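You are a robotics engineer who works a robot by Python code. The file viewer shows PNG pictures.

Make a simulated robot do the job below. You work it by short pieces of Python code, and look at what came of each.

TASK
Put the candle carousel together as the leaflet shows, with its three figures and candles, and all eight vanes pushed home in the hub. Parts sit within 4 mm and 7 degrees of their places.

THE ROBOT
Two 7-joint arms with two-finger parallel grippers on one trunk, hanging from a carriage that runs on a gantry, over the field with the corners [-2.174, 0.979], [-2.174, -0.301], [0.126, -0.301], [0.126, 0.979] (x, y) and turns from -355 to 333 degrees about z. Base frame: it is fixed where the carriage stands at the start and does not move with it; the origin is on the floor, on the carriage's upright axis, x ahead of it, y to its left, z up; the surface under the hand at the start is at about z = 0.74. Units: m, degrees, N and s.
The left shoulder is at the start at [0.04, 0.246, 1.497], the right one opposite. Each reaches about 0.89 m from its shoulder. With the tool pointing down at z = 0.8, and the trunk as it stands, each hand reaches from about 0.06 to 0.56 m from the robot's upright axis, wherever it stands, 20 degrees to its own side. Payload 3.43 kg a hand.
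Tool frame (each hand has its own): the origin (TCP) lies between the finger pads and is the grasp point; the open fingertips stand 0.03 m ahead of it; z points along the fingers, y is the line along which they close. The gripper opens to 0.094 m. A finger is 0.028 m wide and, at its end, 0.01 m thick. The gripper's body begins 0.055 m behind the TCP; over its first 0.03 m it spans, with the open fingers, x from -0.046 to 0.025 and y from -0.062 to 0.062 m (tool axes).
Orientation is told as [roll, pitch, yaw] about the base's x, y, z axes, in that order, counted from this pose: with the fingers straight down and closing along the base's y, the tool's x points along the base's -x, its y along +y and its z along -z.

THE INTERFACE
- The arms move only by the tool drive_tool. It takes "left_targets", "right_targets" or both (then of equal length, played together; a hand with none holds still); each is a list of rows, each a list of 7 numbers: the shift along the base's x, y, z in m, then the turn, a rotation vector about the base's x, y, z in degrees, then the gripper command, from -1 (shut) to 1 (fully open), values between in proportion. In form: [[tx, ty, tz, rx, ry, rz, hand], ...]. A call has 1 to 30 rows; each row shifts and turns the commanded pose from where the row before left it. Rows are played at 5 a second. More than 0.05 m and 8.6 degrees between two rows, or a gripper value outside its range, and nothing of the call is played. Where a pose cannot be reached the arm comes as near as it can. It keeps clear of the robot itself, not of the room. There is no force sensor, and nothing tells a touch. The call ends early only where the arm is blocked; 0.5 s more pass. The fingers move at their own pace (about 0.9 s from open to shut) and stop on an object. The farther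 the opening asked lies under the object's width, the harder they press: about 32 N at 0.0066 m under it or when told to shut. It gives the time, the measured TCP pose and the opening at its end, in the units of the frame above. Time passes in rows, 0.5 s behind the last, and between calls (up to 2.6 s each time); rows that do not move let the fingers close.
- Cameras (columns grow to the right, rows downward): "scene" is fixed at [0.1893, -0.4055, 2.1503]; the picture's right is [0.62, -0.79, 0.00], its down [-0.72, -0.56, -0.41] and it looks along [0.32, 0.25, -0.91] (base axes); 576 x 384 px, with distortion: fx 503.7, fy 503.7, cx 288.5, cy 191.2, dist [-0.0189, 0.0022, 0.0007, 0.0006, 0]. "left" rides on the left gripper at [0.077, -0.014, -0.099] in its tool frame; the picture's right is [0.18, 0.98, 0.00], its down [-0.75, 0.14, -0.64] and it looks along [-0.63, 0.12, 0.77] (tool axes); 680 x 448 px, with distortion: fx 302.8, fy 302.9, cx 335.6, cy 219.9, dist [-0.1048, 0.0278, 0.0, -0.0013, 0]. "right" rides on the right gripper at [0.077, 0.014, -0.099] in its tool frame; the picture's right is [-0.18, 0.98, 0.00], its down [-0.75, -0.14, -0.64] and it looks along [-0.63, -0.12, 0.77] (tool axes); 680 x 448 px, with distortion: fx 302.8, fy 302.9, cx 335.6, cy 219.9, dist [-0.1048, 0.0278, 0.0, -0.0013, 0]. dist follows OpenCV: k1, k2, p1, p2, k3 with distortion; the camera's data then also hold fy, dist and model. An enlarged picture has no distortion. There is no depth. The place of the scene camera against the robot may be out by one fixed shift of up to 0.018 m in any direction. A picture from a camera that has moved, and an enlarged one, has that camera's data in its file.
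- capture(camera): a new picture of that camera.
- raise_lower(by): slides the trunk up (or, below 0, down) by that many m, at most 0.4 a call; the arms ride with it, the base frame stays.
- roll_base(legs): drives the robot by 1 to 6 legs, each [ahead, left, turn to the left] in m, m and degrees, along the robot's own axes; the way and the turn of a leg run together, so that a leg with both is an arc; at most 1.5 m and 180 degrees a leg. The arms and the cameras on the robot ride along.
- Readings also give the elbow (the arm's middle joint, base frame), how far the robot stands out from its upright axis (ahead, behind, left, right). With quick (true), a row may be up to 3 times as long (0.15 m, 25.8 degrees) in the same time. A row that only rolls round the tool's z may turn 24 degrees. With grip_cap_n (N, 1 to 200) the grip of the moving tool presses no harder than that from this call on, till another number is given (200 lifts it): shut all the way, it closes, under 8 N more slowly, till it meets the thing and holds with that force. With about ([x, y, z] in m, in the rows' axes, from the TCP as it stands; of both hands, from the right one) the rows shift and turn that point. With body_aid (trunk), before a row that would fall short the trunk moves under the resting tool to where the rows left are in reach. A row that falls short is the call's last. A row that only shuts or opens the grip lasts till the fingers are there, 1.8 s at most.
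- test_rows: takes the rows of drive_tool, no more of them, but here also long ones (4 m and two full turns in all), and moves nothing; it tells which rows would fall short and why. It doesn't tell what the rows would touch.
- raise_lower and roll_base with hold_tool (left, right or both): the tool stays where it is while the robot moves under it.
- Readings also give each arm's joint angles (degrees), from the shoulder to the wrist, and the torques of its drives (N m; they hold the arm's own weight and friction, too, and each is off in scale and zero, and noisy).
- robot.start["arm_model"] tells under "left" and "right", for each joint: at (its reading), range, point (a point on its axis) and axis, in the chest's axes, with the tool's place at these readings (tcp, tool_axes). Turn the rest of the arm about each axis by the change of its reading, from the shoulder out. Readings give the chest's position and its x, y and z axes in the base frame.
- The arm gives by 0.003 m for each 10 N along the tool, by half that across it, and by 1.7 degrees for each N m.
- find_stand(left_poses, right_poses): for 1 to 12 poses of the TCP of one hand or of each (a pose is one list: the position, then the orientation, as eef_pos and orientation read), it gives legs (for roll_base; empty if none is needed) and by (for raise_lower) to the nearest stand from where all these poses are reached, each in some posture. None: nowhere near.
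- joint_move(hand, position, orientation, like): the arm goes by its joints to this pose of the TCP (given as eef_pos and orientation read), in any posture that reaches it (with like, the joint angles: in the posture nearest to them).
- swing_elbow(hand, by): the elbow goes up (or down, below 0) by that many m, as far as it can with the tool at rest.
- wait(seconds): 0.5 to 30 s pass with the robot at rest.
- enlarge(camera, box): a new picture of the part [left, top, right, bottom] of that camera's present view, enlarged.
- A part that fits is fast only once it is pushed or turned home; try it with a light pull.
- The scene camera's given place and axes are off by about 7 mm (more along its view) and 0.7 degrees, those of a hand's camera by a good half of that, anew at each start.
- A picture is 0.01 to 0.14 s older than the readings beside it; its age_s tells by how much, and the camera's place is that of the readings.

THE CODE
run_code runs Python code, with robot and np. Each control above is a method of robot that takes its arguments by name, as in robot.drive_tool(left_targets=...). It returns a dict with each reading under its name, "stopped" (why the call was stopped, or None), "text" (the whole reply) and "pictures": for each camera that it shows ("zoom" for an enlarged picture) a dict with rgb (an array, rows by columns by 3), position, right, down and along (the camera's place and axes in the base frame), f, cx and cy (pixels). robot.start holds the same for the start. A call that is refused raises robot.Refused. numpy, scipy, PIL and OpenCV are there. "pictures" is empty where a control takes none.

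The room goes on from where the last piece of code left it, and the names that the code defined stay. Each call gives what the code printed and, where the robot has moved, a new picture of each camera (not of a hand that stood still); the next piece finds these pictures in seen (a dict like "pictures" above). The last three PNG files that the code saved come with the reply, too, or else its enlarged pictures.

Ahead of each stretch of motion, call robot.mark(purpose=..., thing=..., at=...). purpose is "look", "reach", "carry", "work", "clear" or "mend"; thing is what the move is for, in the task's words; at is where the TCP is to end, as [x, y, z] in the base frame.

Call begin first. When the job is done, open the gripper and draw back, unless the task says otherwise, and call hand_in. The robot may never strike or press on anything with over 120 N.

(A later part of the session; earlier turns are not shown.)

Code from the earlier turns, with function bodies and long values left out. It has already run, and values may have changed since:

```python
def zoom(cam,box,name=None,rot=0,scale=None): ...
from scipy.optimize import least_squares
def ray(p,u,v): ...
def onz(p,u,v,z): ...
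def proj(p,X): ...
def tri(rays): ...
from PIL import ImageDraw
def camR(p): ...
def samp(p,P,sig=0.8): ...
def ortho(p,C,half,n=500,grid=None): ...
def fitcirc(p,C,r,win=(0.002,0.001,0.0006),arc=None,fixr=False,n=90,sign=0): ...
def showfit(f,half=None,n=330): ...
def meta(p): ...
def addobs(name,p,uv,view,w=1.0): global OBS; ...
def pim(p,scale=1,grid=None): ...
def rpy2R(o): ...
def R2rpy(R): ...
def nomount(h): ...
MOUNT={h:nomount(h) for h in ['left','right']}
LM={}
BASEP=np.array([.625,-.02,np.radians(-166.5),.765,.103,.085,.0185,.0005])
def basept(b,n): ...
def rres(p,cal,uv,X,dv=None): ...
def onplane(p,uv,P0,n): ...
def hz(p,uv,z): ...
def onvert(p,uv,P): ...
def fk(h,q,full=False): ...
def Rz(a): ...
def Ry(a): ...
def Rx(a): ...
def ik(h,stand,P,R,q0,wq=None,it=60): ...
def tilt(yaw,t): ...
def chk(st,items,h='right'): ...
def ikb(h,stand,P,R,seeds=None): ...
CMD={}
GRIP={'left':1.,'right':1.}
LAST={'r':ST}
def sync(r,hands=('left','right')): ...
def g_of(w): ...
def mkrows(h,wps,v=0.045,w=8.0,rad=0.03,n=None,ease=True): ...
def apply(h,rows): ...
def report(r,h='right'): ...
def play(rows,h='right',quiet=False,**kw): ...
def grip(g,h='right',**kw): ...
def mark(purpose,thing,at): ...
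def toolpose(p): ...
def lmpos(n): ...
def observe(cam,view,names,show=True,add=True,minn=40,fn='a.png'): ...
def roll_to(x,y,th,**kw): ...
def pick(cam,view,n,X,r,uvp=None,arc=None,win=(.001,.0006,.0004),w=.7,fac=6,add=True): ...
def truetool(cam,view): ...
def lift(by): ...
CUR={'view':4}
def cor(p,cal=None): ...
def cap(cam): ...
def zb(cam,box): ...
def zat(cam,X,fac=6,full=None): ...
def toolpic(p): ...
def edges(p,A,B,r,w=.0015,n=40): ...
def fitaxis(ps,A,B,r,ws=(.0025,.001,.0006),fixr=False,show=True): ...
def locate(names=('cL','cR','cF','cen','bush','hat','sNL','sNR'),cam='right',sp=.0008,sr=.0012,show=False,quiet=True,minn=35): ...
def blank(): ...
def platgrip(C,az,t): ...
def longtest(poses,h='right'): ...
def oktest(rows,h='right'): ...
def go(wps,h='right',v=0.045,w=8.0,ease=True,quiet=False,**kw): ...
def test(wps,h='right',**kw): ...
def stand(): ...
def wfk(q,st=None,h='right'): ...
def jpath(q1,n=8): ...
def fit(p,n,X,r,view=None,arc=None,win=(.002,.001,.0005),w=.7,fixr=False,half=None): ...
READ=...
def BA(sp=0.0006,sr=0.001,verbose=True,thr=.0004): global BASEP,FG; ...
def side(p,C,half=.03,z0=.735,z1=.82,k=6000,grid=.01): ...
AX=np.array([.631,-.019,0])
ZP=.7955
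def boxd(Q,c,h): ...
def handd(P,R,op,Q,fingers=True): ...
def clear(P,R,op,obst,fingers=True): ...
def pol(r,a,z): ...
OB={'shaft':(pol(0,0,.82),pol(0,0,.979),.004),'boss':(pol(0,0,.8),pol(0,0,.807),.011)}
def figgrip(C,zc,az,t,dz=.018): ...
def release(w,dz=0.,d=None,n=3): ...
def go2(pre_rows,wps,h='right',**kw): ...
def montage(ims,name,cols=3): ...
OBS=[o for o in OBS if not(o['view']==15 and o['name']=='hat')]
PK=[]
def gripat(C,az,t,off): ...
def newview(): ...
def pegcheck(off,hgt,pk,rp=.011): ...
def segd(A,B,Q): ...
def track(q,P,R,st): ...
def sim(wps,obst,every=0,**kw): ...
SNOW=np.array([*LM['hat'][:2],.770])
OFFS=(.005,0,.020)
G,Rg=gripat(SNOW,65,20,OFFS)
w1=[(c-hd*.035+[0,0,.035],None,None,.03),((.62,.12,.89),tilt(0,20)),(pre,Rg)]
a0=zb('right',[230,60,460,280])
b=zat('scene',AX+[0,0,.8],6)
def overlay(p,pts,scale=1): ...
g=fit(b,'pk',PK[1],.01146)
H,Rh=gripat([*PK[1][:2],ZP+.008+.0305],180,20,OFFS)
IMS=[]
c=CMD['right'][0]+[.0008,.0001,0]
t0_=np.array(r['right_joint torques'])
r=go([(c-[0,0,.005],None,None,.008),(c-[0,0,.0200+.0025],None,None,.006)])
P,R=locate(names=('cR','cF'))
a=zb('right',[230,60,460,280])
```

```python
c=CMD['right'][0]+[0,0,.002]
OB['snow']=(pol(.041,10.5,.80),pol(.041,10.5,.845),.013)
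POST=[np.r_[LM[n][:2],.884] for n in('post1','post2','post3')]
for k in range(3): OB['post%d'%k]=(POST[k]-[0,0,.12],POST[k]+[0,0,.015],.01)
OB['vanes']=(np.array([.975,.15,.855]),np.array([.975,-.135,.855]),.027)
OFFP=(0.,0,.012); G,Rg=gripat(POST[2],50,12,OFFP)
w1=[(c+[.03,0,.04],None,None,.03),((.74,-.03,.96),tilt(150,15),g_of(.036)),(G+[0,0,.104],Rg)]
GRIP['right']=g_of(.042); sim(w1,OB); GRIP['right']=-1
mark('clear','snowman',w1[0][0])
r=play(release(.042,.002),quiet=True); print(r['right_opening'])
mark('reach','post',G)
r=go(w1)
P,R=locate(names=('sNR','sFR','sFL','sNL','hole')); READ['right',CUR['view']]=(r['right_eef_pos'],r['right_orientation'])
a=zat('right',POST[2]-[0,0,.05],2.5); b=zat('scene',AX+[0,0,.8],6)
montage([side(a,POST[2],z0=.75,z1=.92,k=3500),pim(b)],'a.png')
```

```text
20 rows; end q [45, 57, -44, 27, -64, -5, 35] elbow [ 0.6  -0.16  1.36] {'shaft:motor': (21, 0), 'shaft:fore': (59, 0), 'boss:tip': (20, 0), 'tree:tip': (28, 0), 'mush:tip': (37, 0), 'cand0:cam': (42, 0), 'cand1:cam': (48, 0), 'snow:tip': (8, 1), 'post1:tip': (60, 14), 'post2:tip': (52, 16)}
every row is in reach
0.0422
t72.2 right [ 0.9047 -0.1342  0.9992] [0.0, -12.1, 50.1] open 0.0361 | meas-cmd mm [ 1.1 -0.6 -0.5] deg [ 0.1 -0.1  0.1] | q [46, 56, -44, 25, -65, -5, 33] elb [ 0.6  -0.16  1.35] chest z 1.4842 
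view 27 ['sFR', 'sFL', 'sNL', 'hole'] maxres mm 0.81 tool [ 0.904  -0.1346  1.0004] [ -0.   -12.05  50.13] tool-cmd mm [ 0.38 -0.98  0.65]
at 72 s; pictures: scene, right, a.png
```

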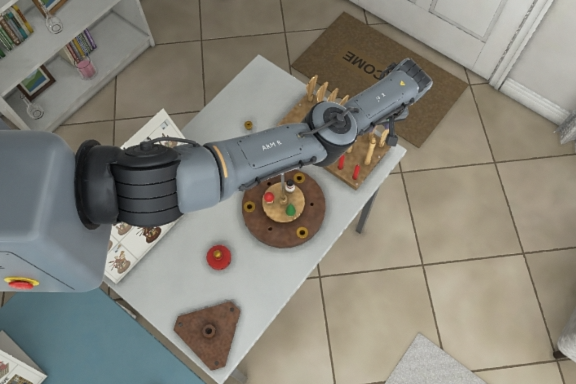

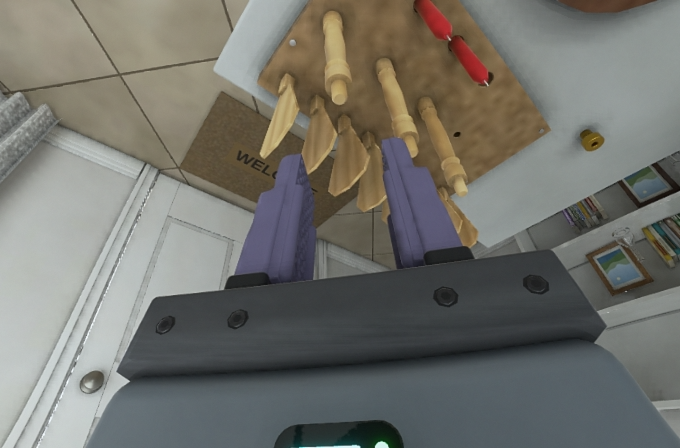

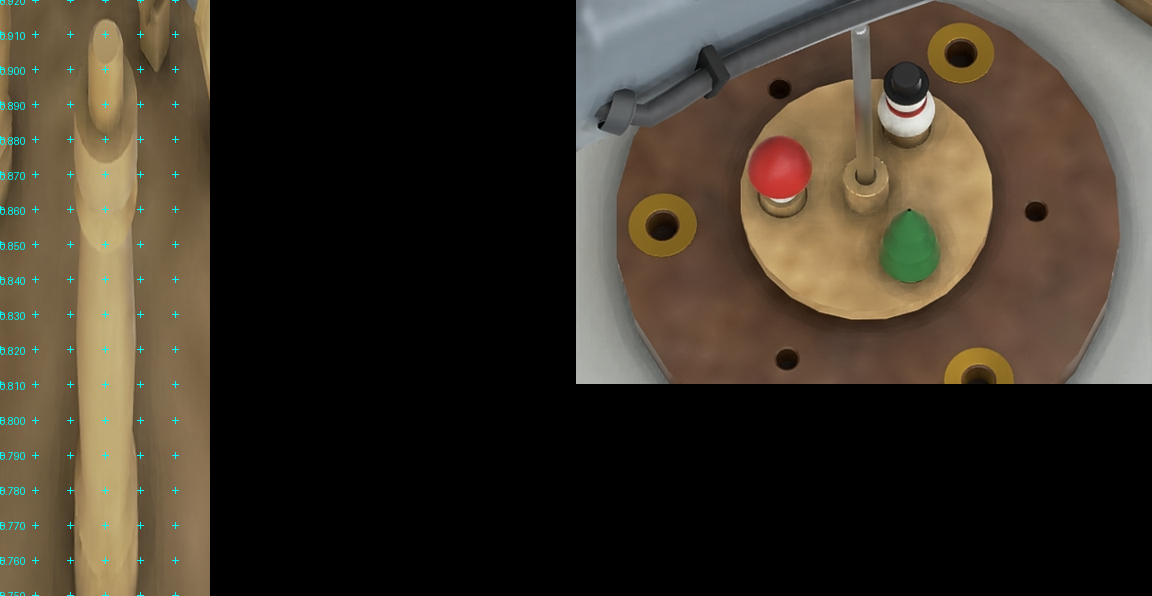

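```python
OBS=[o for o in OBS if not(o['view']==27 and o['name']=='sFL') and not (o['view']>10 and o['name']=='hole' and o['view']!=27)]
IMS=[]
for n in('post1','post3'): fit(zat('right',LM[n],6),n,LM[n],.0036,27,win=(.0012,.0005,.0003))
fit(zat('right',LM['bush'],6),'bush',LM['bush'],.0129,27,'far',w=.5)
BA(verbose=1); P,R=truetool('right',27); print((P-CMD['right'][0])*1e3, LM['post1'],LM['post2'],LM['post3'])
r=lift(-.104); newview()
a0=zb('right',[230,0,460,260]); 
montage([overlay(a0,[Rg.T@(np.r_[POST[2][:2],z]-G) for z in(.762,.884,.908)])]+IMS,'a.png',4)
```

```text
right post1 [0.9056 0.0091 0.9076] 0.00356 86 0.03
right post3 [ 0.9056 -0.1313  0.9077] 0.00359 77 0.018
right bush [0.7811 0.2461 0.7654] 0.01292 88 0.055
  res left 0 pN [0.52 0.07]
  res scene 0 hat [-0.21 -0.48]
cost 117.2 377
left [-0.23  2.69  7.85] [ 0.02  -0.149 -0.051] sd [0.27 0.54 0.56] [0.1  0.08 0.06]
right [-4.24  1.96  0.67] [ 0.277 -0.02  -0.005] sd [0.19 0.42 0.34] [0.05 0.04 0.03]
scene [-5.76 -8.4   0.51] [-0.048 -0.394 -0.15 ] sd [2.38 2.65 1.12] [0.1  0.09 0.05]
base [ 0.631  -0.0192 -2.9532  0.7657  0.102   0.084   0.0159  0.001 ] -169.2 sd [0.19 0.17 0.76 0.51 0.08 0.14 0.26 0.24] FG [ 0.0136 -0.0134  0.0295  0.0008]
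[ 0.3146 -0.5528  0.1738] [0.9053 0.0086 0.9083] [ 0.9051 -0.0611  0.9084] [ 0.9051 -0.1313  0.9082]
t74.0 right [ 0.905  -0.1327  0.8949] [0.1, -12.1, 50.1] open 0.0361 | meas-cmd mm [ 1.4  0.9 -0.8] deg [0.1 0.  0.1] | q [47, 56, -48, 25, -64, -3, 35] elb [ 0.6  -0.15  1.25] chest z 1.3805
at 74 s; pictures: scene, right, left, a.png
```

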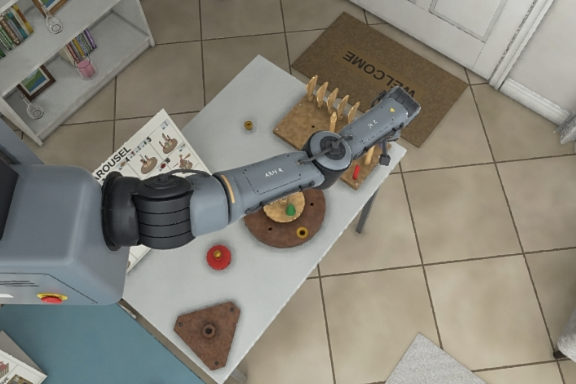

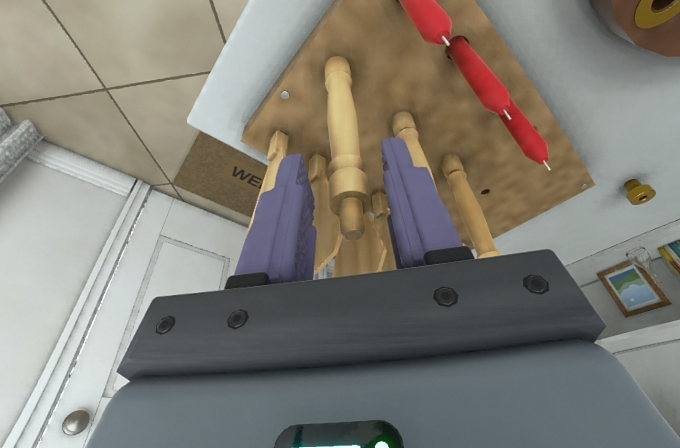

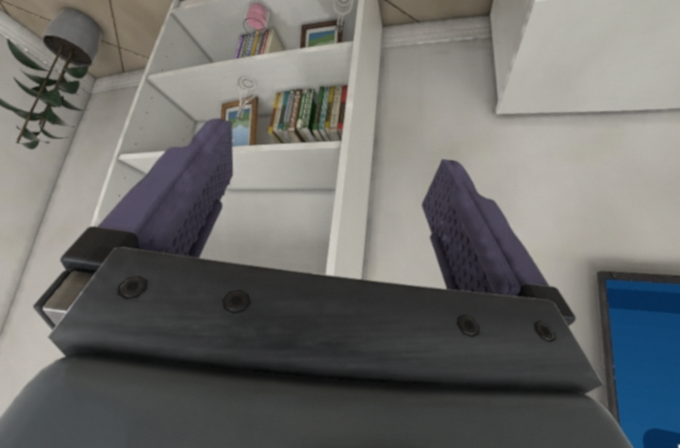

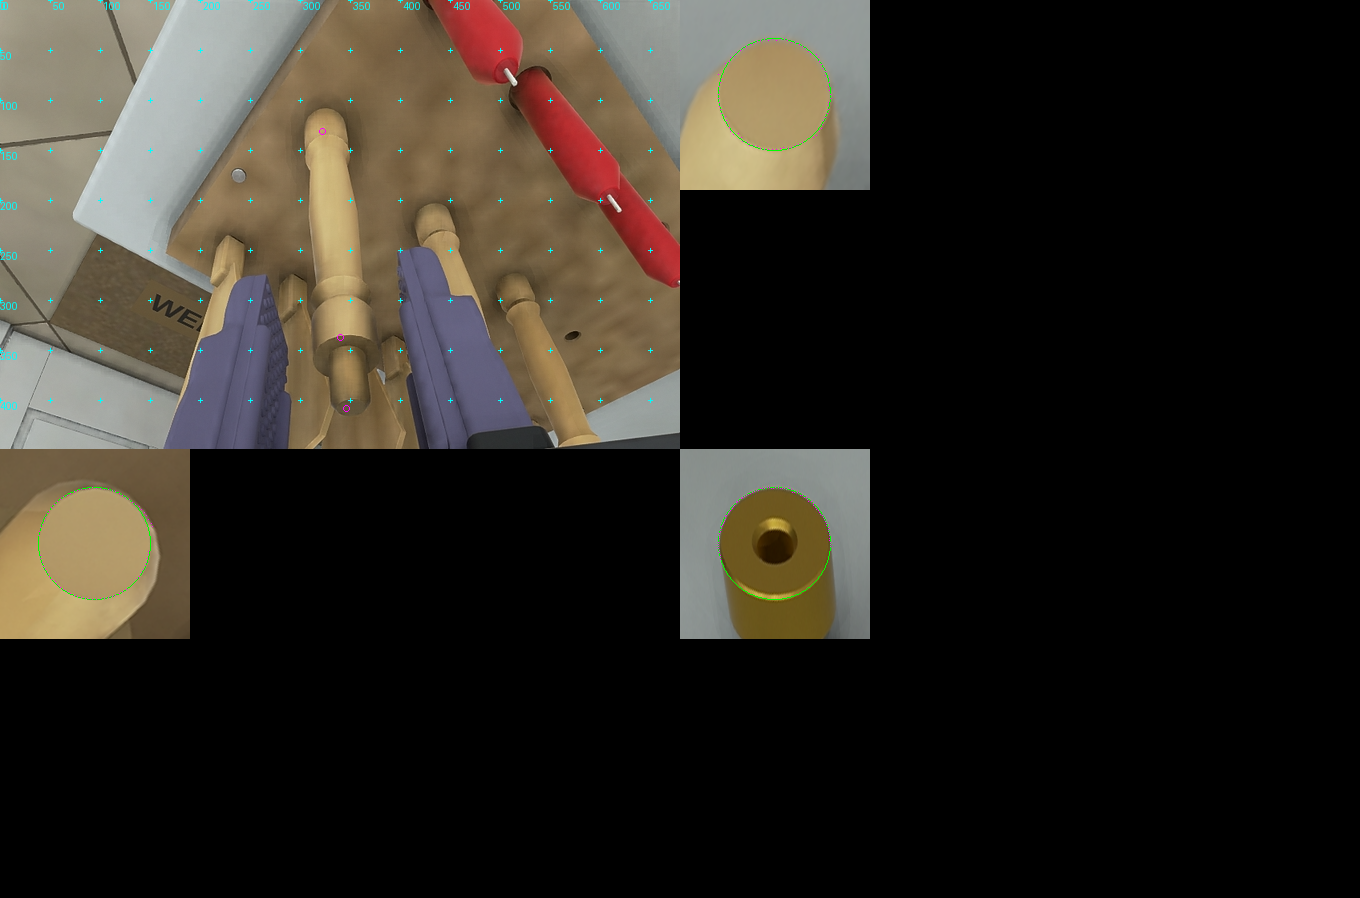

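```python
def inhand_y(p,A,B,r):
    "sideways offsets (tool y) of a held or straddled upright part at A and B, both given in the tool frame"
    q=toolpic(p); A,B=np.array(A,float),np.array(B,float)
    for w in(.002,.001):
        E=edges(q,A,B,r,w); O=np.array([e[0] for e in E]);D=np.array([e[1] for e in E]);S=np.array([e[2] for e in E])
        def f(x):
            a=A*1;b=B*1;a[1]=x[0];b[1]=x[1]; nn=np.cross(b-a,D); nn/=np.linalg.norm(nn,axis=1)[:,None]; return ((O-a)*nn).sum(1)-S*x[2]
        o=least_squares(f,[A[1],B[1],r],loss='cauchy',f_scale=w/5,x_scale=1e-3); A[1],B[1]=o.x[:2]
    return o.x
def toolpic(p):
    q=dict(p); t,R=MOUNT[p['cam']]; q['position']=t; q['right'],q['down'],q['along']=R.T; q['tool']=True; return q
sh=Rg[:,1]*.001
r=play([[*map(float,sh),0,0,0,g_of(.03)],[0,0,0,0,0,0,-1.]]+[[0,0,0,0,0,0,-1.]]*2)
G=CMD['right'][0].copy()
HOLE={n:basept(BASEP,n)+[0,0,.0005] for n in('pN','pR','pL')}; print(HOLE)
H,Rh=gripat([*HOLE['pN'][:2],.7657+.028+.122],30,12,OFFP)
mark('carry','post',H-[0,0,.028])
o2={k:v for k,v in OB.items() if k!='post2'}
w1=[(G+[0,0,.042],None,None,.022),((.865,-.178,.945),None),((.70,-.17,.945),tilt(42,12)),((.57,-.125,.945),tilt(35,12)),(H+[-.012,-.025,.012],Rh),(H,None,None,.02)]
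sim(w1,o2)
```

```text
t75.2 right [ 0.9026 -0.1328  0.896 ] [0.1, -12.1, 50.1] open 0.0166 | meas-cmd mm [-0.3  0.1  0.3] deg [0.1 0.  0.1] | q [46, 57, -47, 26, -64, -3, 35] elb [ 0.6  -0.15  1.25] chest z 1.3805 
{'pN': array([ 0.5485, -0.0349,  0.7657]), 'pR': array([ 0.6859, -0.0828,  0.7657]), 'pL': array([0.6586, 0.0601, 0.7657])}
15 rows; end q [-8, 93, -45, 132, -31, -37, 119] elbow [ 0.53 -0.29  1.37] {'shaft:motor': (46, 14), 'cand2:tip': (46, 0), 'post1:fing': (34, 0), 'vanes:tip': (26, 0)}
every row is in reach
at 75 s; pictures: scene, right
```

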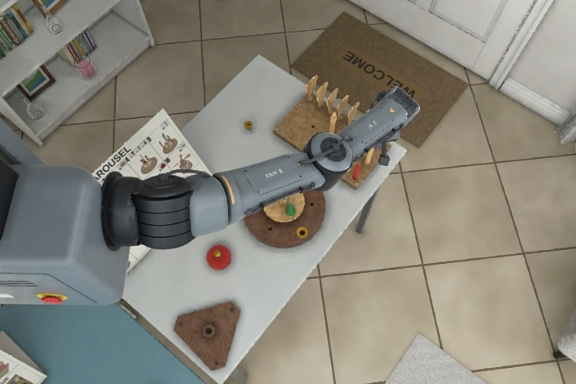

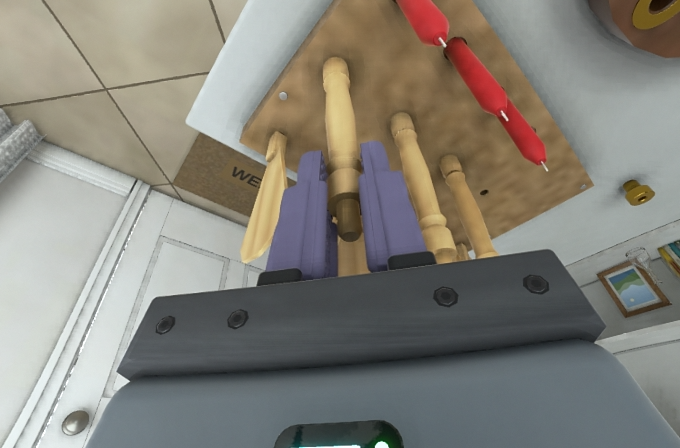

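```python
r=go(w1)
def look(names=('cL','cR','cF'),**kw):
    out=locate(names=names,**kw); r=LAST['r']; READ['right',CUR['view']]=(r['right_eef_pos'],r['right_orientation']); return out
P,R=look()
sh_=P+R@np.array(OFFP)-[0,0,.122]; print('shoulder by hand',sh_)
a=zat('right',sh_-[0,0,.01],5); b=zat('scene',sh_,6)
montage([pim(a,1,50),side(a,sh_,half=.02,z0=sh_[2]-.055,z1=sh_[2]+.02,k=6000),pim(b)],'a.png')
```

```text
t78.8 right [ 0.5479 -0.0354  0.9281] [0.2, -11.8, 30.0] open 0.0166 | meas-cmd mm [1.6 0.8 0.7] deg [0.1 0.3 0. ] | q [2, 93, -55, 132, -32, -36, 119] elb [ 0.53 -0.3   1.37] chest z 1.3809 
view 29 ['cL', 'cR'] maxres mm 0.02 tool [ 0.5468 -0.036   0.9281] [  0.18 -11.93  30.14] tool-cmd mm [0.53 0.2  0.68]
shoulder by hand [ 0.549  -0.0347  0.7944]
at 79 s; pictures: scene, right, a.png
```

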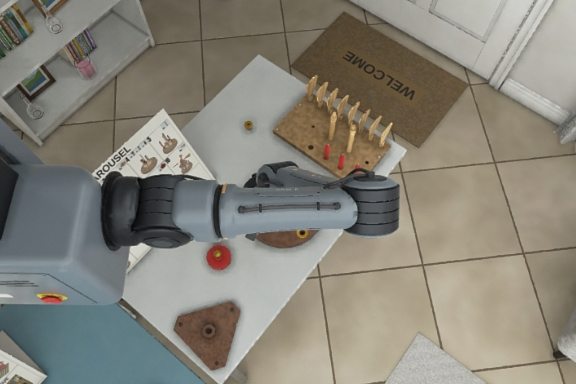

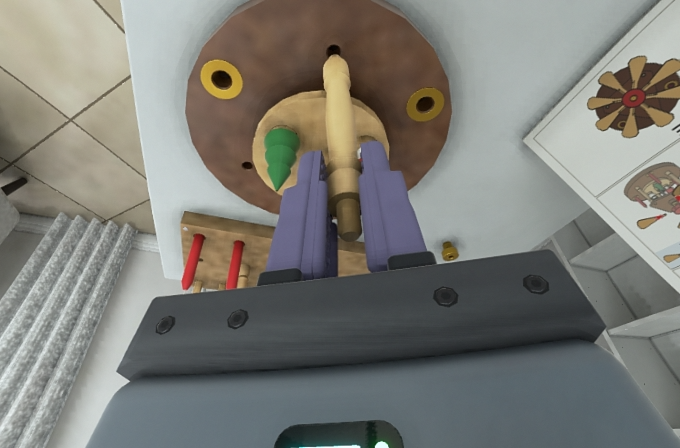

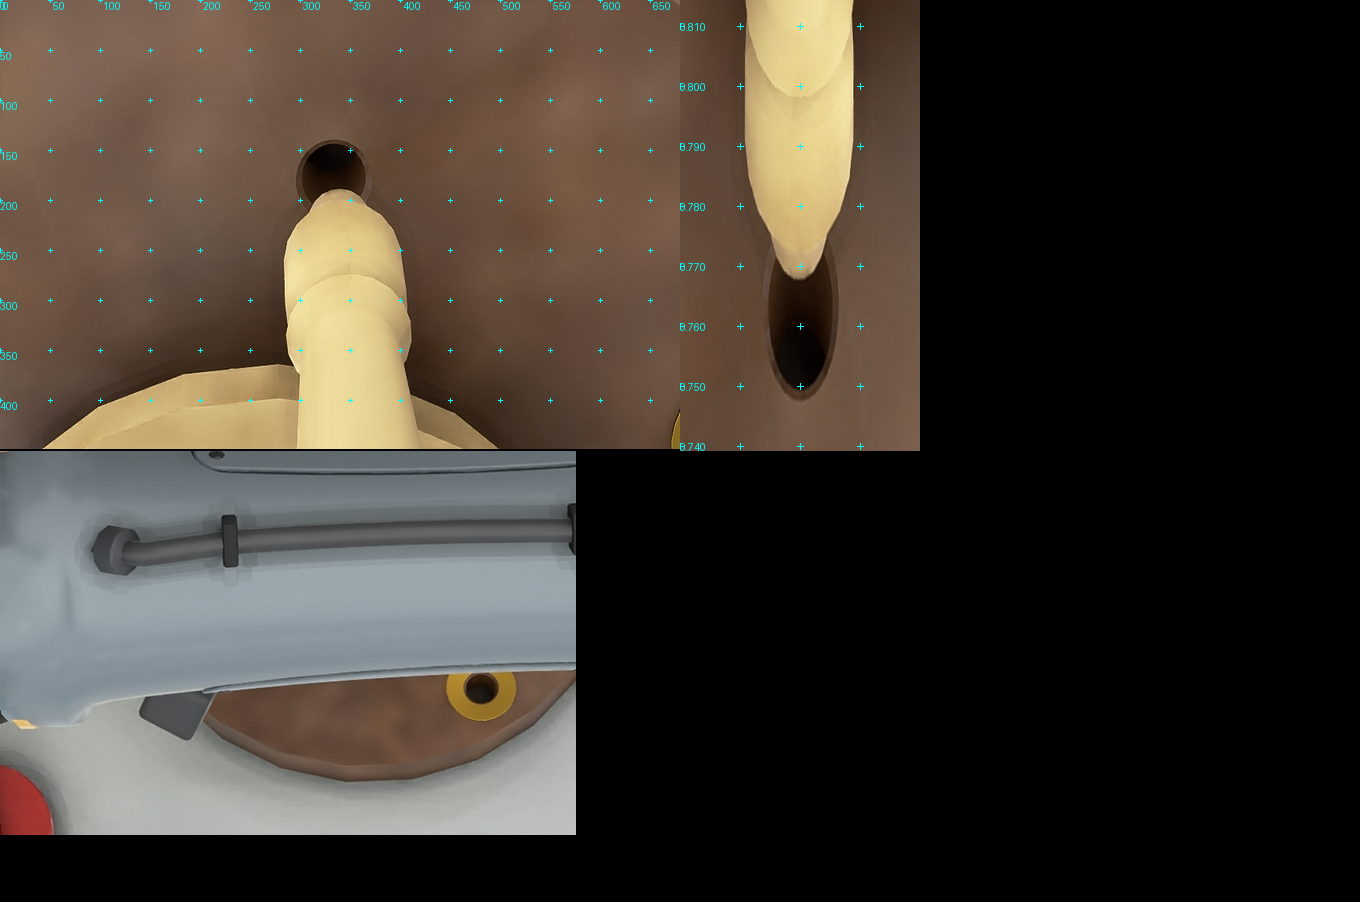

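```python
def postcheck(hole):
    P,R=CUR['tool']; s=P+R@np.array(OFFP)-[0,0,.122]; p=zat('right',s-[0,0,.01],5)
    d=s-p['position']; az=np.degrees(np.arctan2(d[1],d[0]))
    f1=fit(p,'collar',s,.009,arc=(az+95,az+150),fixr=True,win=(.0015,.0007)); f1b=fit(p,'collar',s,.009,arc=(az+100,az+260),fixr=True,win=(.0012,.0006))
    f2=fit(p,'hole',hole,.0053,arc=(az+90,az+270),win=(.001,.0005)); f3=fit(p,'rim',hole,.0063,arc=(az+90,az+270),win=(.0005,.0003))
    print('by hand',s,'hole known',hole); IMS.pop(-4); return s,f1b,f2,f3
IMS=[]; s,f1,f2,f3=postcheck(HOLE['pN']); montage([i.resize((300,300)) for i in IMS],'a.png')
```

```text
right collar [ 0.5489 -0.0345  0.7944] 0.009 90 0.025
right collar [ 0.5489 -0.0345  0.7944] 0.009 61 0.031
right hole [ 0.5482 -0.035   0.7657] 0.0053 90 0.017
right rim [ 0.5486 -0.0349  0.7657] 0.00633 73 0.018
by hand [ 0.549  -0.0347  0.7944] hole known [ 0.5485 -0.0349  0.7657]
at 79 s; pictures: a.png
```

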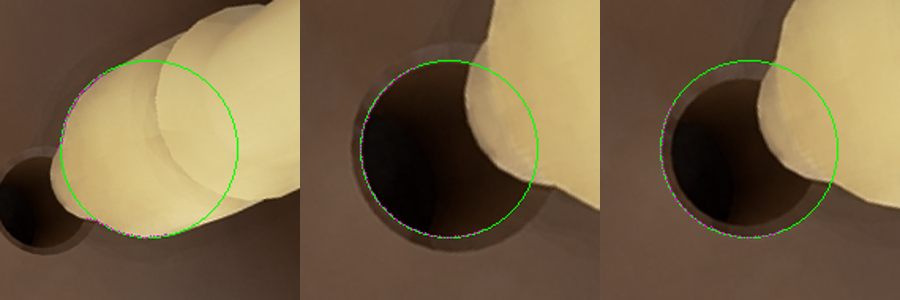

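```python
d=f3['C']-f1['C']; c=CMD['right'][0]+[d[0],d[1],0]; t0_=np.array(r['right_joint torques'])
r=go([(c-[0,0,.009],None,None,.01),(c-[0,0,s[2]-.7657+.003],None,None,.007)]); print(np.array(r['right_joint torques'])-t0_)
P,R=look(); print('shoulder',P+R@np.array(OFFP)-[0,0,.122])
a=zat('right',HOLE['pN'],5); pim(a).save('a.png')
```

```text
t80.1 right [ 0.5473 -0.036   0.8987] [0.3, -12.0, 30.1] open 0.0166 | meas-cmd mm [1.3 0.6 2.9] deg [0.3 0.1 0.2] | q [0, 89, -56, 128, -28, -37, 114] elb [ 0.53 -0.3   1.35] chest z 1.3807 
[-1.8  -1.63 -2.22 -2.11 -0.41 -0.15 -0.02]
view 30 ['cL', 'cR'] maxres mm 0.06 tool [ 0.5465 -0.0367  0.8995] [  0.25 -11.97  30.14] tool-cmd mm [ 0.52 -0.14  3.72]
shoulder [ 0.5486 -0.0354  0.7657]
at 80 s; pictures: scene, right, a.png
```

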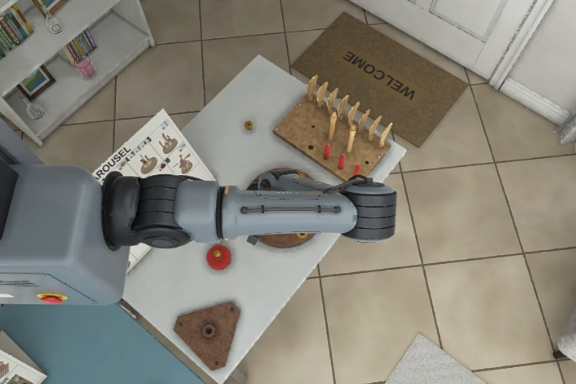

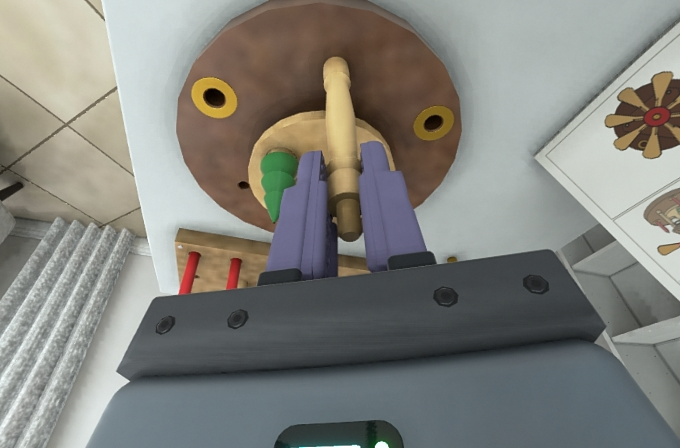

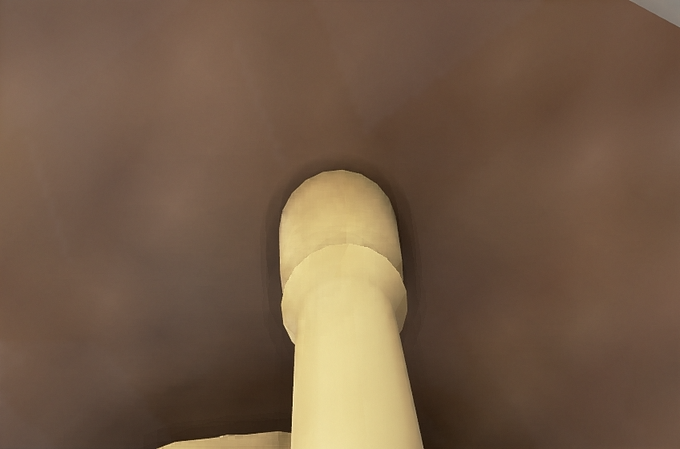

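```python
del OB['post2']; OB['pN']=(HOLE['pN'],HOLE['pN']+[0,0,.14],.009)
c=CMD['right'][0]+[0,0,.003]
G,Rg=gripat(POST[1],50,12,OFFP); G=G+Rg[:,1]*.0007-[0,0,.0003]
w1=[(c+[-.006,-.003,.052],None,None,.03),((.575,-.115,.965),tilt(45,12)),((.72,-.13,.965),Rg),(G+[-.01,-.01,.062],None),(G+[0,0,.03],None,None,.03),(G,None,None,.02)]
GRIP['right']=g_of(.036); sim(w1,OB); GRIP['right']=-1
mark('clear','post',w1[0][0])
r=play(release(.036,.003),quiet=True); print(r['right_opening'])
mark('reach','post',G)
r=go(w1); P,R=look(('sNR','sFR','sNL'))
a0=zb('right',[230,0,460,260]); tA,tB=[R.T@(np.r_[POST[1][:2],z]-P) for z in(.80,.87)]; print(tA,tB,inhand_y(a0,tA,tB,.008))
b=zat('scene',AX+[0,0,.8],6)
montage([overlay(a0,[Rg.T@(np.r_[POST[1][:2],z]-G-Rg[:,1]*-.0007) for z in(.762,.884,.908)]),pim(b)],'a.png',4)
```

```text
16 rows; end q [42, 53, -36, 36, -65, -16, 40] elbow [ 0.6  -0.15  1.24] {'shaft:motor': (46, 0), 'tree:tip': (41, 0), 'mush:tip': (58, 0), 'cand0:tip': (43, 15), 'cand1:tip': (41, 15), 'post0:tip': (30, 14), 'post1:tip': (7, 13), 'vanes:tip': (13, 15), 'pN:tip': (8, 2)}
every row is in reach
0.0359
t84.3 right [ 0.9032 -0.0612  0.8953] [0.2, -11.9, 49.9] open 0.0359 | meas-cmd mm [ 0.1  1.6 -0.1] deg [ 0.   0.2 -0.1] | q [44, 53, -39, 34, -65, -14, 41] elb [ 0.6  -0.14  1.24] chest z 1.3804 
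view 31 ['sFR', 'sNL'] maxres mm 0.02 tool [ 0.9035 -0.0623  0.896 ] [  0.2  -11.91  50.07] tool-cmd mm [0.42 0.45 0.58]
[ 0.018  -0.001   0.0943] [ 0.0035 -0.0008  0.0258] [-0.0005 -0.0016  0.008 ]
at 84 s; pictures: scene, right, a.png
```

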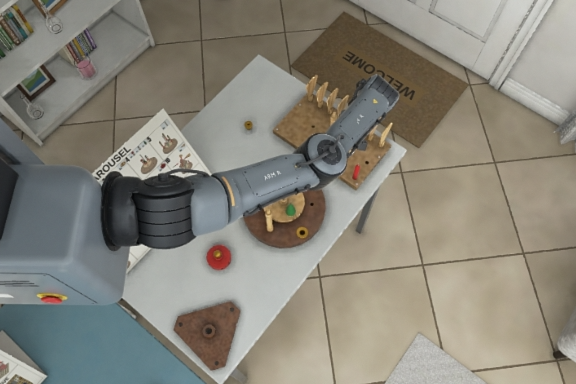

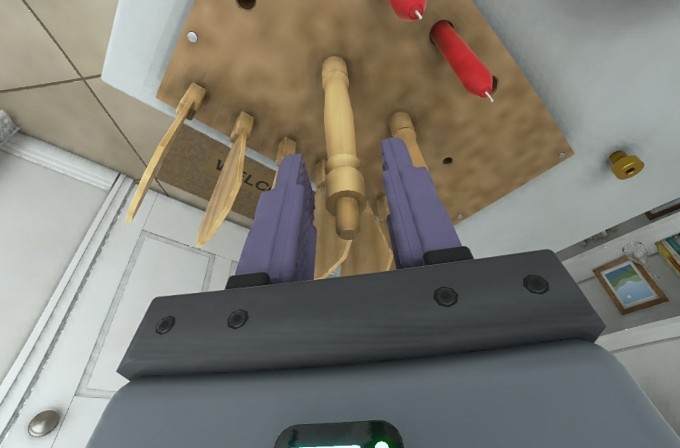

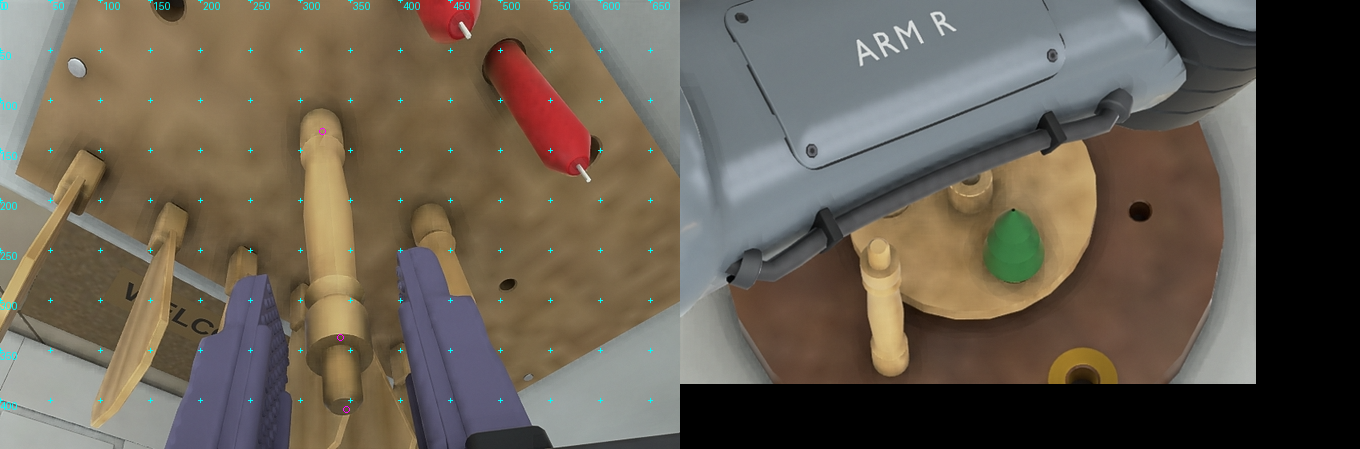

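```python
def closeon(sh,w0):
    return play([[*map(float,sh),0,0,0,g_of(w0)]]+[[0,0,0,0,0,0,-1.]]*3)
r=closeon(Rg[:,1]*-.0008,.03); G=CMD['right'][0].copy(); del OB['post1']
H,Rh=gripat([*HOLE['pR'][:2],.7657+.028+.122],85,12,OFFP)
mark('carry','post',H-[0,0,.028])
w1=[(G+[0,0,.04],None,None,.022),(G+[-.005,-.005,.125],None),((.80,-.095,1.02),tilt(70,12)),(H+[.015,-.015,.03],Rh),(H,None,None,.02)]
sim(w1,OB); r=go(w1); P,R=look()
IMS=[]; s,f1,f2,f3=postcheck(HOLE['pR']); montage([i.resize((300,300)) for i in IMS],'a.png')
```

```text
t85.9 right [ 0.9043 -0.0643  0.8962] [0.2, -11.9, 49.9] open 0.0166 | meas-cmd mm [ 0.6 -1.   0.8] deg [ 0.   0.2 -0.1] | q [44, 53, -39, 34, -65, -14, 41] elb [ 0.6  -0.14  1.24] chest z 1.3804 
13 rows; end q [-4, 94, -38, 105, -39, 1, 54] elbow [ 0.53 -0.29  1.38] {'shaft:body': (43, 12), 'cand0:tip': (58, 0), 'cand1:tip': (49, 0), 'post0:fing': (34, 0), 'vanes:tip': (25, 0)}
every row is in reach
t89.0 right [ 0.6863 -0.0846  0.9268] [0.0, -11.9, 85.3] open 0.0166 | meas-cmd mm [ 0.6  0.7 -0.6] deg [-0.1  0.   0.3] | q [6, 93, -47, 105, -40, 0, 53] elb [ 0.53 -0.29  1.38] chest z 1.3792 
view 32 ['cL', 'cF'] maxres mm 0.06 tool [ 0.6853 -0.0855  0.9281] [ -0.06 -11.91  85.26] tool-cmd mm [-0.39 -0.23  0.65]
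right collar [ 0.6855 -0.0828  0.7943] 0.009 90 0.026
right collar [ 0.6855 -0.0828  0.7943] 0.009 75 0.035
right hole [ 0.6858 -0.0831  0.7657] 0.00529 85 0.012
right rim [ 0.6859 -0.0827  0.7657] 0.00634 90 0.016
by hand [ 0.6855 -0.083   0.7943] hole known [ 0.6859 -0.0828  0.7657]
at 89 s; pictures: scene, right, a.png
```

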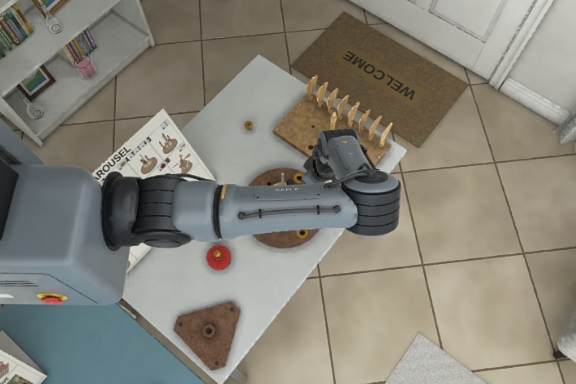

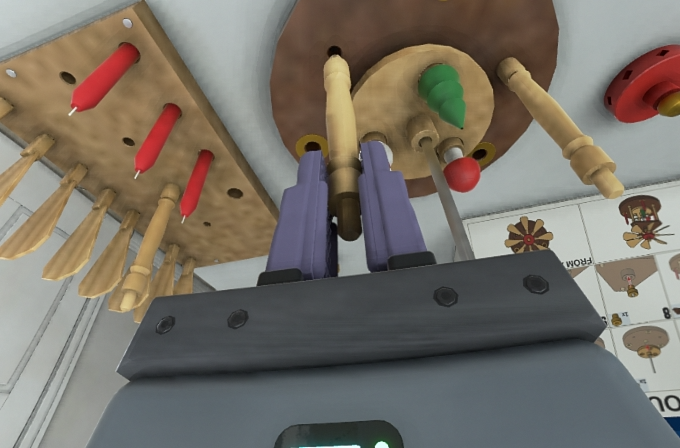

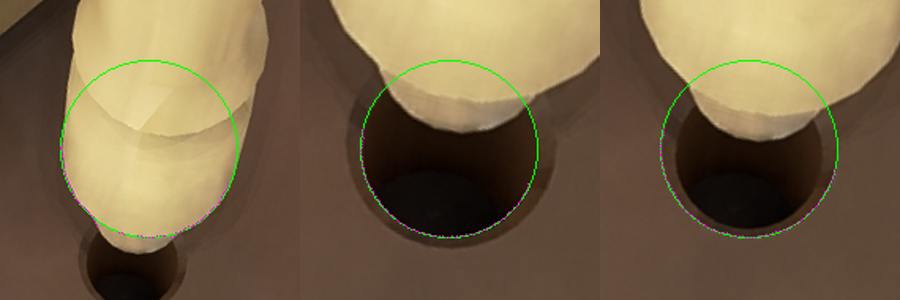

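```python
def seatpost(s,f1,f3):
    d=f3['C']-f1['C']; assert np.linalg.norm(d[:2])<.003
    c=CMD['right'][0]+[d[0],d[1],0]; t0_=np.array(LAST['r']['right_joint torques'])
    r=go([(c-[0,0,.009],None,None,.01),(c-[0,0,s[2]-.7657+.003],None,None,.007)]); print(np.array(r['right_joint torques'])-t0_)
    P,R=look(); z=P+R@np.array(OFFP)-[0,0,.122]; print('shoulder',z); return z[2]
z=seatpost(s,f1,f3); assert abs(z-.7657)<.001
OB['pR']=(HOLE['pR'],HOLE['pR']+[0,0,.14],.009)
c=CMD['right'][0]+[0,0,.003]
G,Rg=gripat(POST[0],15,12,OFFP); G=G-[0,0,.0004]
w1=[(c+[.003,-.006,.052],None,None,.03),((.78,-.06,.965),tilt(55,12)),(G+[-.012,-.005,.062],Rg),(G+[0,0,.03],None,None,.03),(G,None,None,.02)]
GRIP['right']=g_of(.036); sim(w1,OB); GRIP['right']=-1
mark('clear','post',w1[0][0])
r=play(release(.036,.003),quiet=True); print(r['right_opening'])
mark('reach','post',G)
r=go(w1); P,R=look(('sNR','sFR','sNL','hole'))
a0=zb('right',[230,0,460,260]); tA,tB=[R.T@(np.r_[POST[0][:2],z]-P) for z in(.80,.87)]; yy=inhand_y(a0,tA,tB,.008); print(tA,tB,yy)
b=zat('scene',AX+[0,0,.8],6)
montage([overlay(a0,[Rg.T@(np.r_[POST[0][:2],z]-G) for z in(.762,.884,.908)]),pim(b)],'a.png',4)
```

```text
t90.3 right [ 0.6863 -0.0864  0.9002] [0.3, -12.0, 85.1] open 0.0166 | meas-cmd mm [ 0.3 -1.2  4.4] deg [0.  0.3 0.2] | q [6, 88, -48, 101, -40, -1, 50] elb [ 0.53 -0.29  1.35] chest z 1.3795 
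[-1.93 -2.97 -1.65 -2.08  0.04 -0.85 -0.13]
view 33 ['cL', 'cF'] maxres mm 0.04 tool [ 0.6864 -0.0862  0.8999] [  0.28 -12.08  85.22] tool-cmd mm [ 0.35 -1.03  4.13]
shoulder [ 0.6865 -0.0837  0.7662]
15 rows; end q [43, 50, -40, 46, -63, -27, 87] elbow [ 0.6  -0.13  1.22] {'shaft:motor': (43, 0), 'tree:tip': (41, 0), 'cand0:tip': (57, 14), 'snow:tip': (51, 0), 'post0:tip': (8, 12), 'vanes:tip': (21, 14), 'pR:tip': (6, 1)}
every row is in reach
0.0354
t94.4 right [0.9027 0.0077 0.8948] [0.2, -12.1, 15.1] open 0.0354 | meas-cmd mm [-0.5 -0.1 -0.5] deg [ 0.2 -0.   0.1] | q [43, 50, -40, 46, -62, -26, 86] elb [ 0.6  -0.12  1.22] chest z 1.3792 
view 34 ['sFR'] maxres mm 0.01 tool [0.9028 0.0078 0.8947] [  0.24 -12.09  15.15] tool-cmd mm [-0.33  0.03 -0.59]
[ 0.0171 -0.0005  0.0932] [ 0.0024 -0.0002  0.0248] [-0.0004  0.0011  0.008 ]
at 94 s; pictures: scene, right, a.png
```

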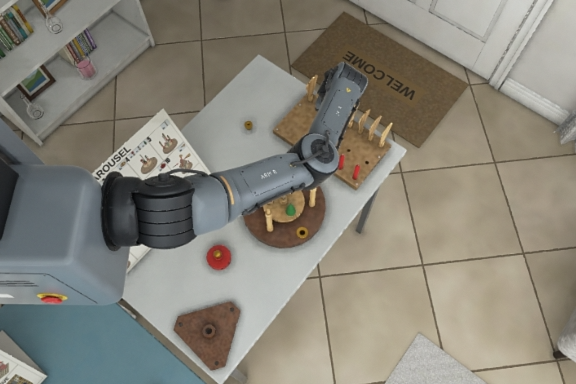

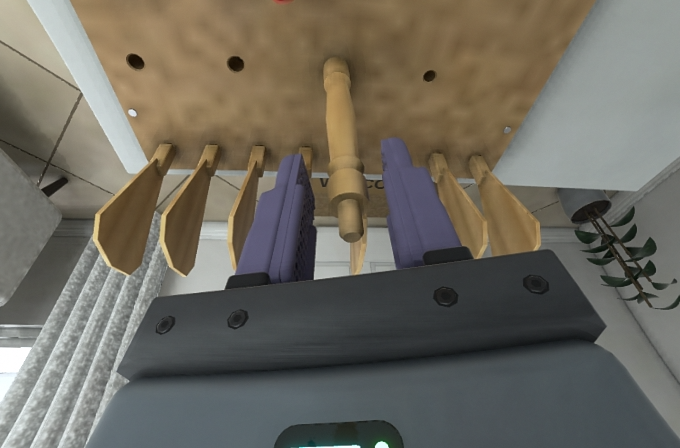

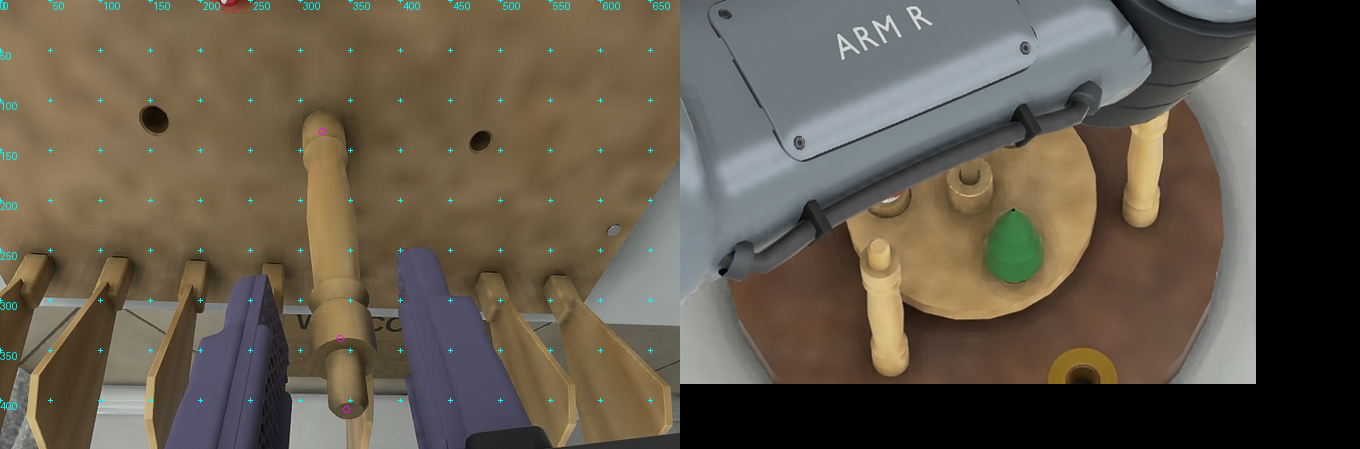

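```python
pV1=zb('right',[80,130,300,290]); pV2=zb('right',[400,130,560,270])
r=closeon(Rg[:,1]*.0004,.03); G=CMD['right'][0].copy(); del OB['post0']
H,Rh=gripat([*HOLE['pL'][:2],.7657+.028+.122],-40,12,OFFP)
mark('carry','post',H-[0,0,.028])
w1=[(G+[0,0,.042],None,None,.022),((.84,.04,.945),tilt(0,12)),(H+[.03,.02,.014],Rh),(H,None,None,.02)]
sim(w1,OB); r=go(w1); P,R=look()
IMS=[]; s,f1,f2,f3=postcheck(HOLE['pL']); montage([i.resize((300,300)) for i in IMS],'a.png')
```

```text
t95.8 right [0.9025 0.008  0.8948] [0.1, -12.1, 15.1] open 0.0168 | meas-cmd mm [-0.5 -0.2 -0.5] deg [ 0.1 -0.1  0.1] | q [43, 50, -40, 46, -62, -26, 86] elb [ 0.6  -0.13  1.22] chest z 1.3792 
13 rows; end q [23, 51, -35, 105, -84, -50, 172] elbow [ 0.55 -0.17  1.18] {'shaft:body': (20, 12), 'cand0:tip': (59, 0), 'vanes:tip': (26, 0)}
every row is in reach
t101.1 right [0.6571 0.0615 0.9275] [0.0, -11.9, -39.9] open 0.0168 | meas-cmd mm [ 0.4 -0.2  0.1] deg [0.1 0.1 0.1] | q [-9, 9, 10, 114, -3, -102, 72] elb [ 0.32 -0.1   1.05] chest z 1.3795 
view 35 ['cR'] maxres mm 0.02 tool [0.6566 0.0609 0.9277] [  0.08 -11.82 -39.85] tool-cmd mm [-0.14 -0.85  0.22]
right collar [0.6587 0.0591 0.7939] 0.009 90 0.025
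right collar [0.6587 0.0591 0.7939] 0.009 78 0.036
right hole [0.6586 0.0602 0.7657] 0.0053 90 0.018
right rim [0.6589 0.0599 0.7657] 0.00633 79 0.02
by hand [0.6585 0.0593 0.7939] hole known [0.6586 0.0601 0.7657]
at 101 s; pictures: scene, right, a.png
```

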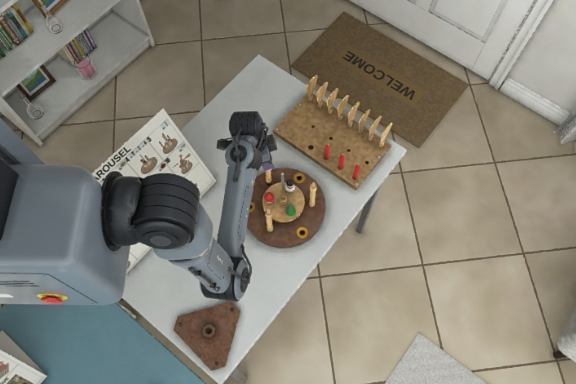

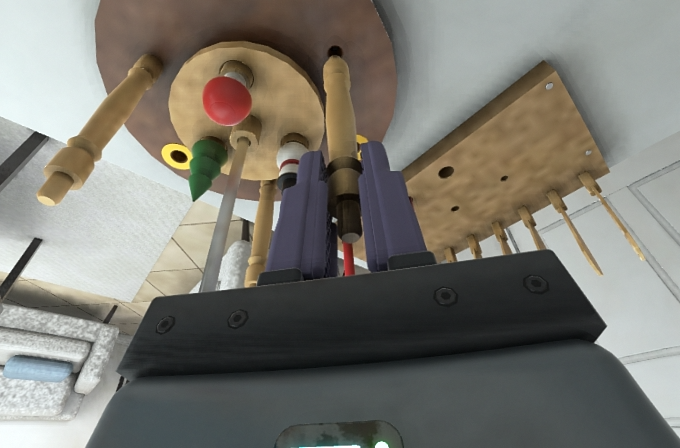

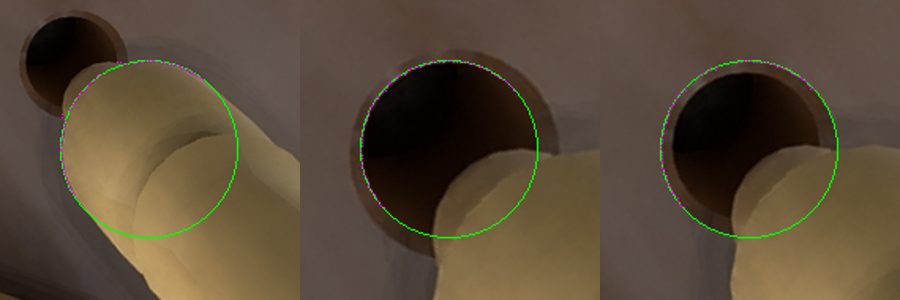

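```python
z=seatpost(s,f1,f3); assert abs(z-.7657)<.0012
OB['pL']=(HOLE['pL'],HOLE['pL']+[0,0,.14],.009)
mark('clear','post',CMD['right'][0]+[0,0,.058])
r=play(release(.036,.003),quiet=True); print(r['right_opening'])
r=lift(.055); P,R=look(('cL','cR','cF','sNL','sFL'))
IMS=[]
CAND=[]
for k,y in enumerate((-.0215,-.0762,-.131)):
    p=zat('scene',[.8398,y,.80],6); f=fit(p,'hole',[.8398,y,.7618],.0087,arc='near',win=(.0015,.0007)); CAND.append(f['C'])
    A,B,rr,m=fitaxis([(p,.15,.9),(zat('right',[.8398,y,.80],5),.15,.9)],[*f['C'][:2],.762],[*f['C'][:2],.835],.007,show=False,ws=(.0015,.0007)); print(A,B,rr,m)
montage(IMS+[side(zat('right',[.8398,-.0215,.80],3),CAND[0],half=.02,z0=.75,z1=.86,k=3500)],'a.png',4)
```

```text
t102.4 right [0.6583 0.0624 0.8991] [-0.1, -11.8, -39.9] open 0.0168 | meas-cmd mm [ 1.4 -0.1  2.9] deg [0.1 0.2 0.1] | q [-10, 10, 9, 110, -3, -97, 73] elb [ 0.32 -0.1   1.05] chest z 1.3797 
[-1.73 -1.18  0.7  -3.61  0.12  0.35 -0.05]
view 36 ['cR'] maxres mm 0.02 tool [0.6572 0.0622 0.899 ] [ -0.08 -11.85 -39.77] tool-cmd mm [ 0.31 -0.35  2.81]
shoulder [0.6591 0.0606 0.7653]
0.0358
t104.4 right [0.6582 0.0621 0.953 ] [0.2, -11.9, -40.0] open 0.0358 | meas-cmd mm [ 1.3 -0.4 -1.2] deg [ 0.2 -0.   0. ] | q [-10, 9, 9, 110, -4, -97, 74] elb [ 0.32 -0.1   1.1 ] chest z 1.4341 
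view 37 ['cR', 'sNL', 'sFL'] maxres mm 0.18 tool [0.6568 0.0623 0.9533] [  0.07 -11.94 -39.87] tool-cmd mm [-0.12 -0.23 -0.92]
scene hole [ 0.8404 -0.0212  0.7618] 0.00842 89 0.054
[ 0.8414 -0.0204  0.762 ] [ 0.8383 -0.0224  0.835 ] 0.006773387505458795 0.00010239974784198927
scene hole [ 0.8404 -0.0762  0.7618] 0.00845 89 0.094
[ 0.8404 -0.0764  0.762 ] [ 0.8401 -0.0762  0.835 ] 0.006819635434018263 5.3092770076944296e-05
scene hole [ 0.8404 -0.1312  0.7618] 0.00847 90 0.084
[ 0.8404 -0.1315  0.762 ] [ 0.8399 -0.1313  0.835 ] 0.0068998371172650725 4.9693530805254744e-05
at 104 s; pictures: scene, right, left, a.png
```

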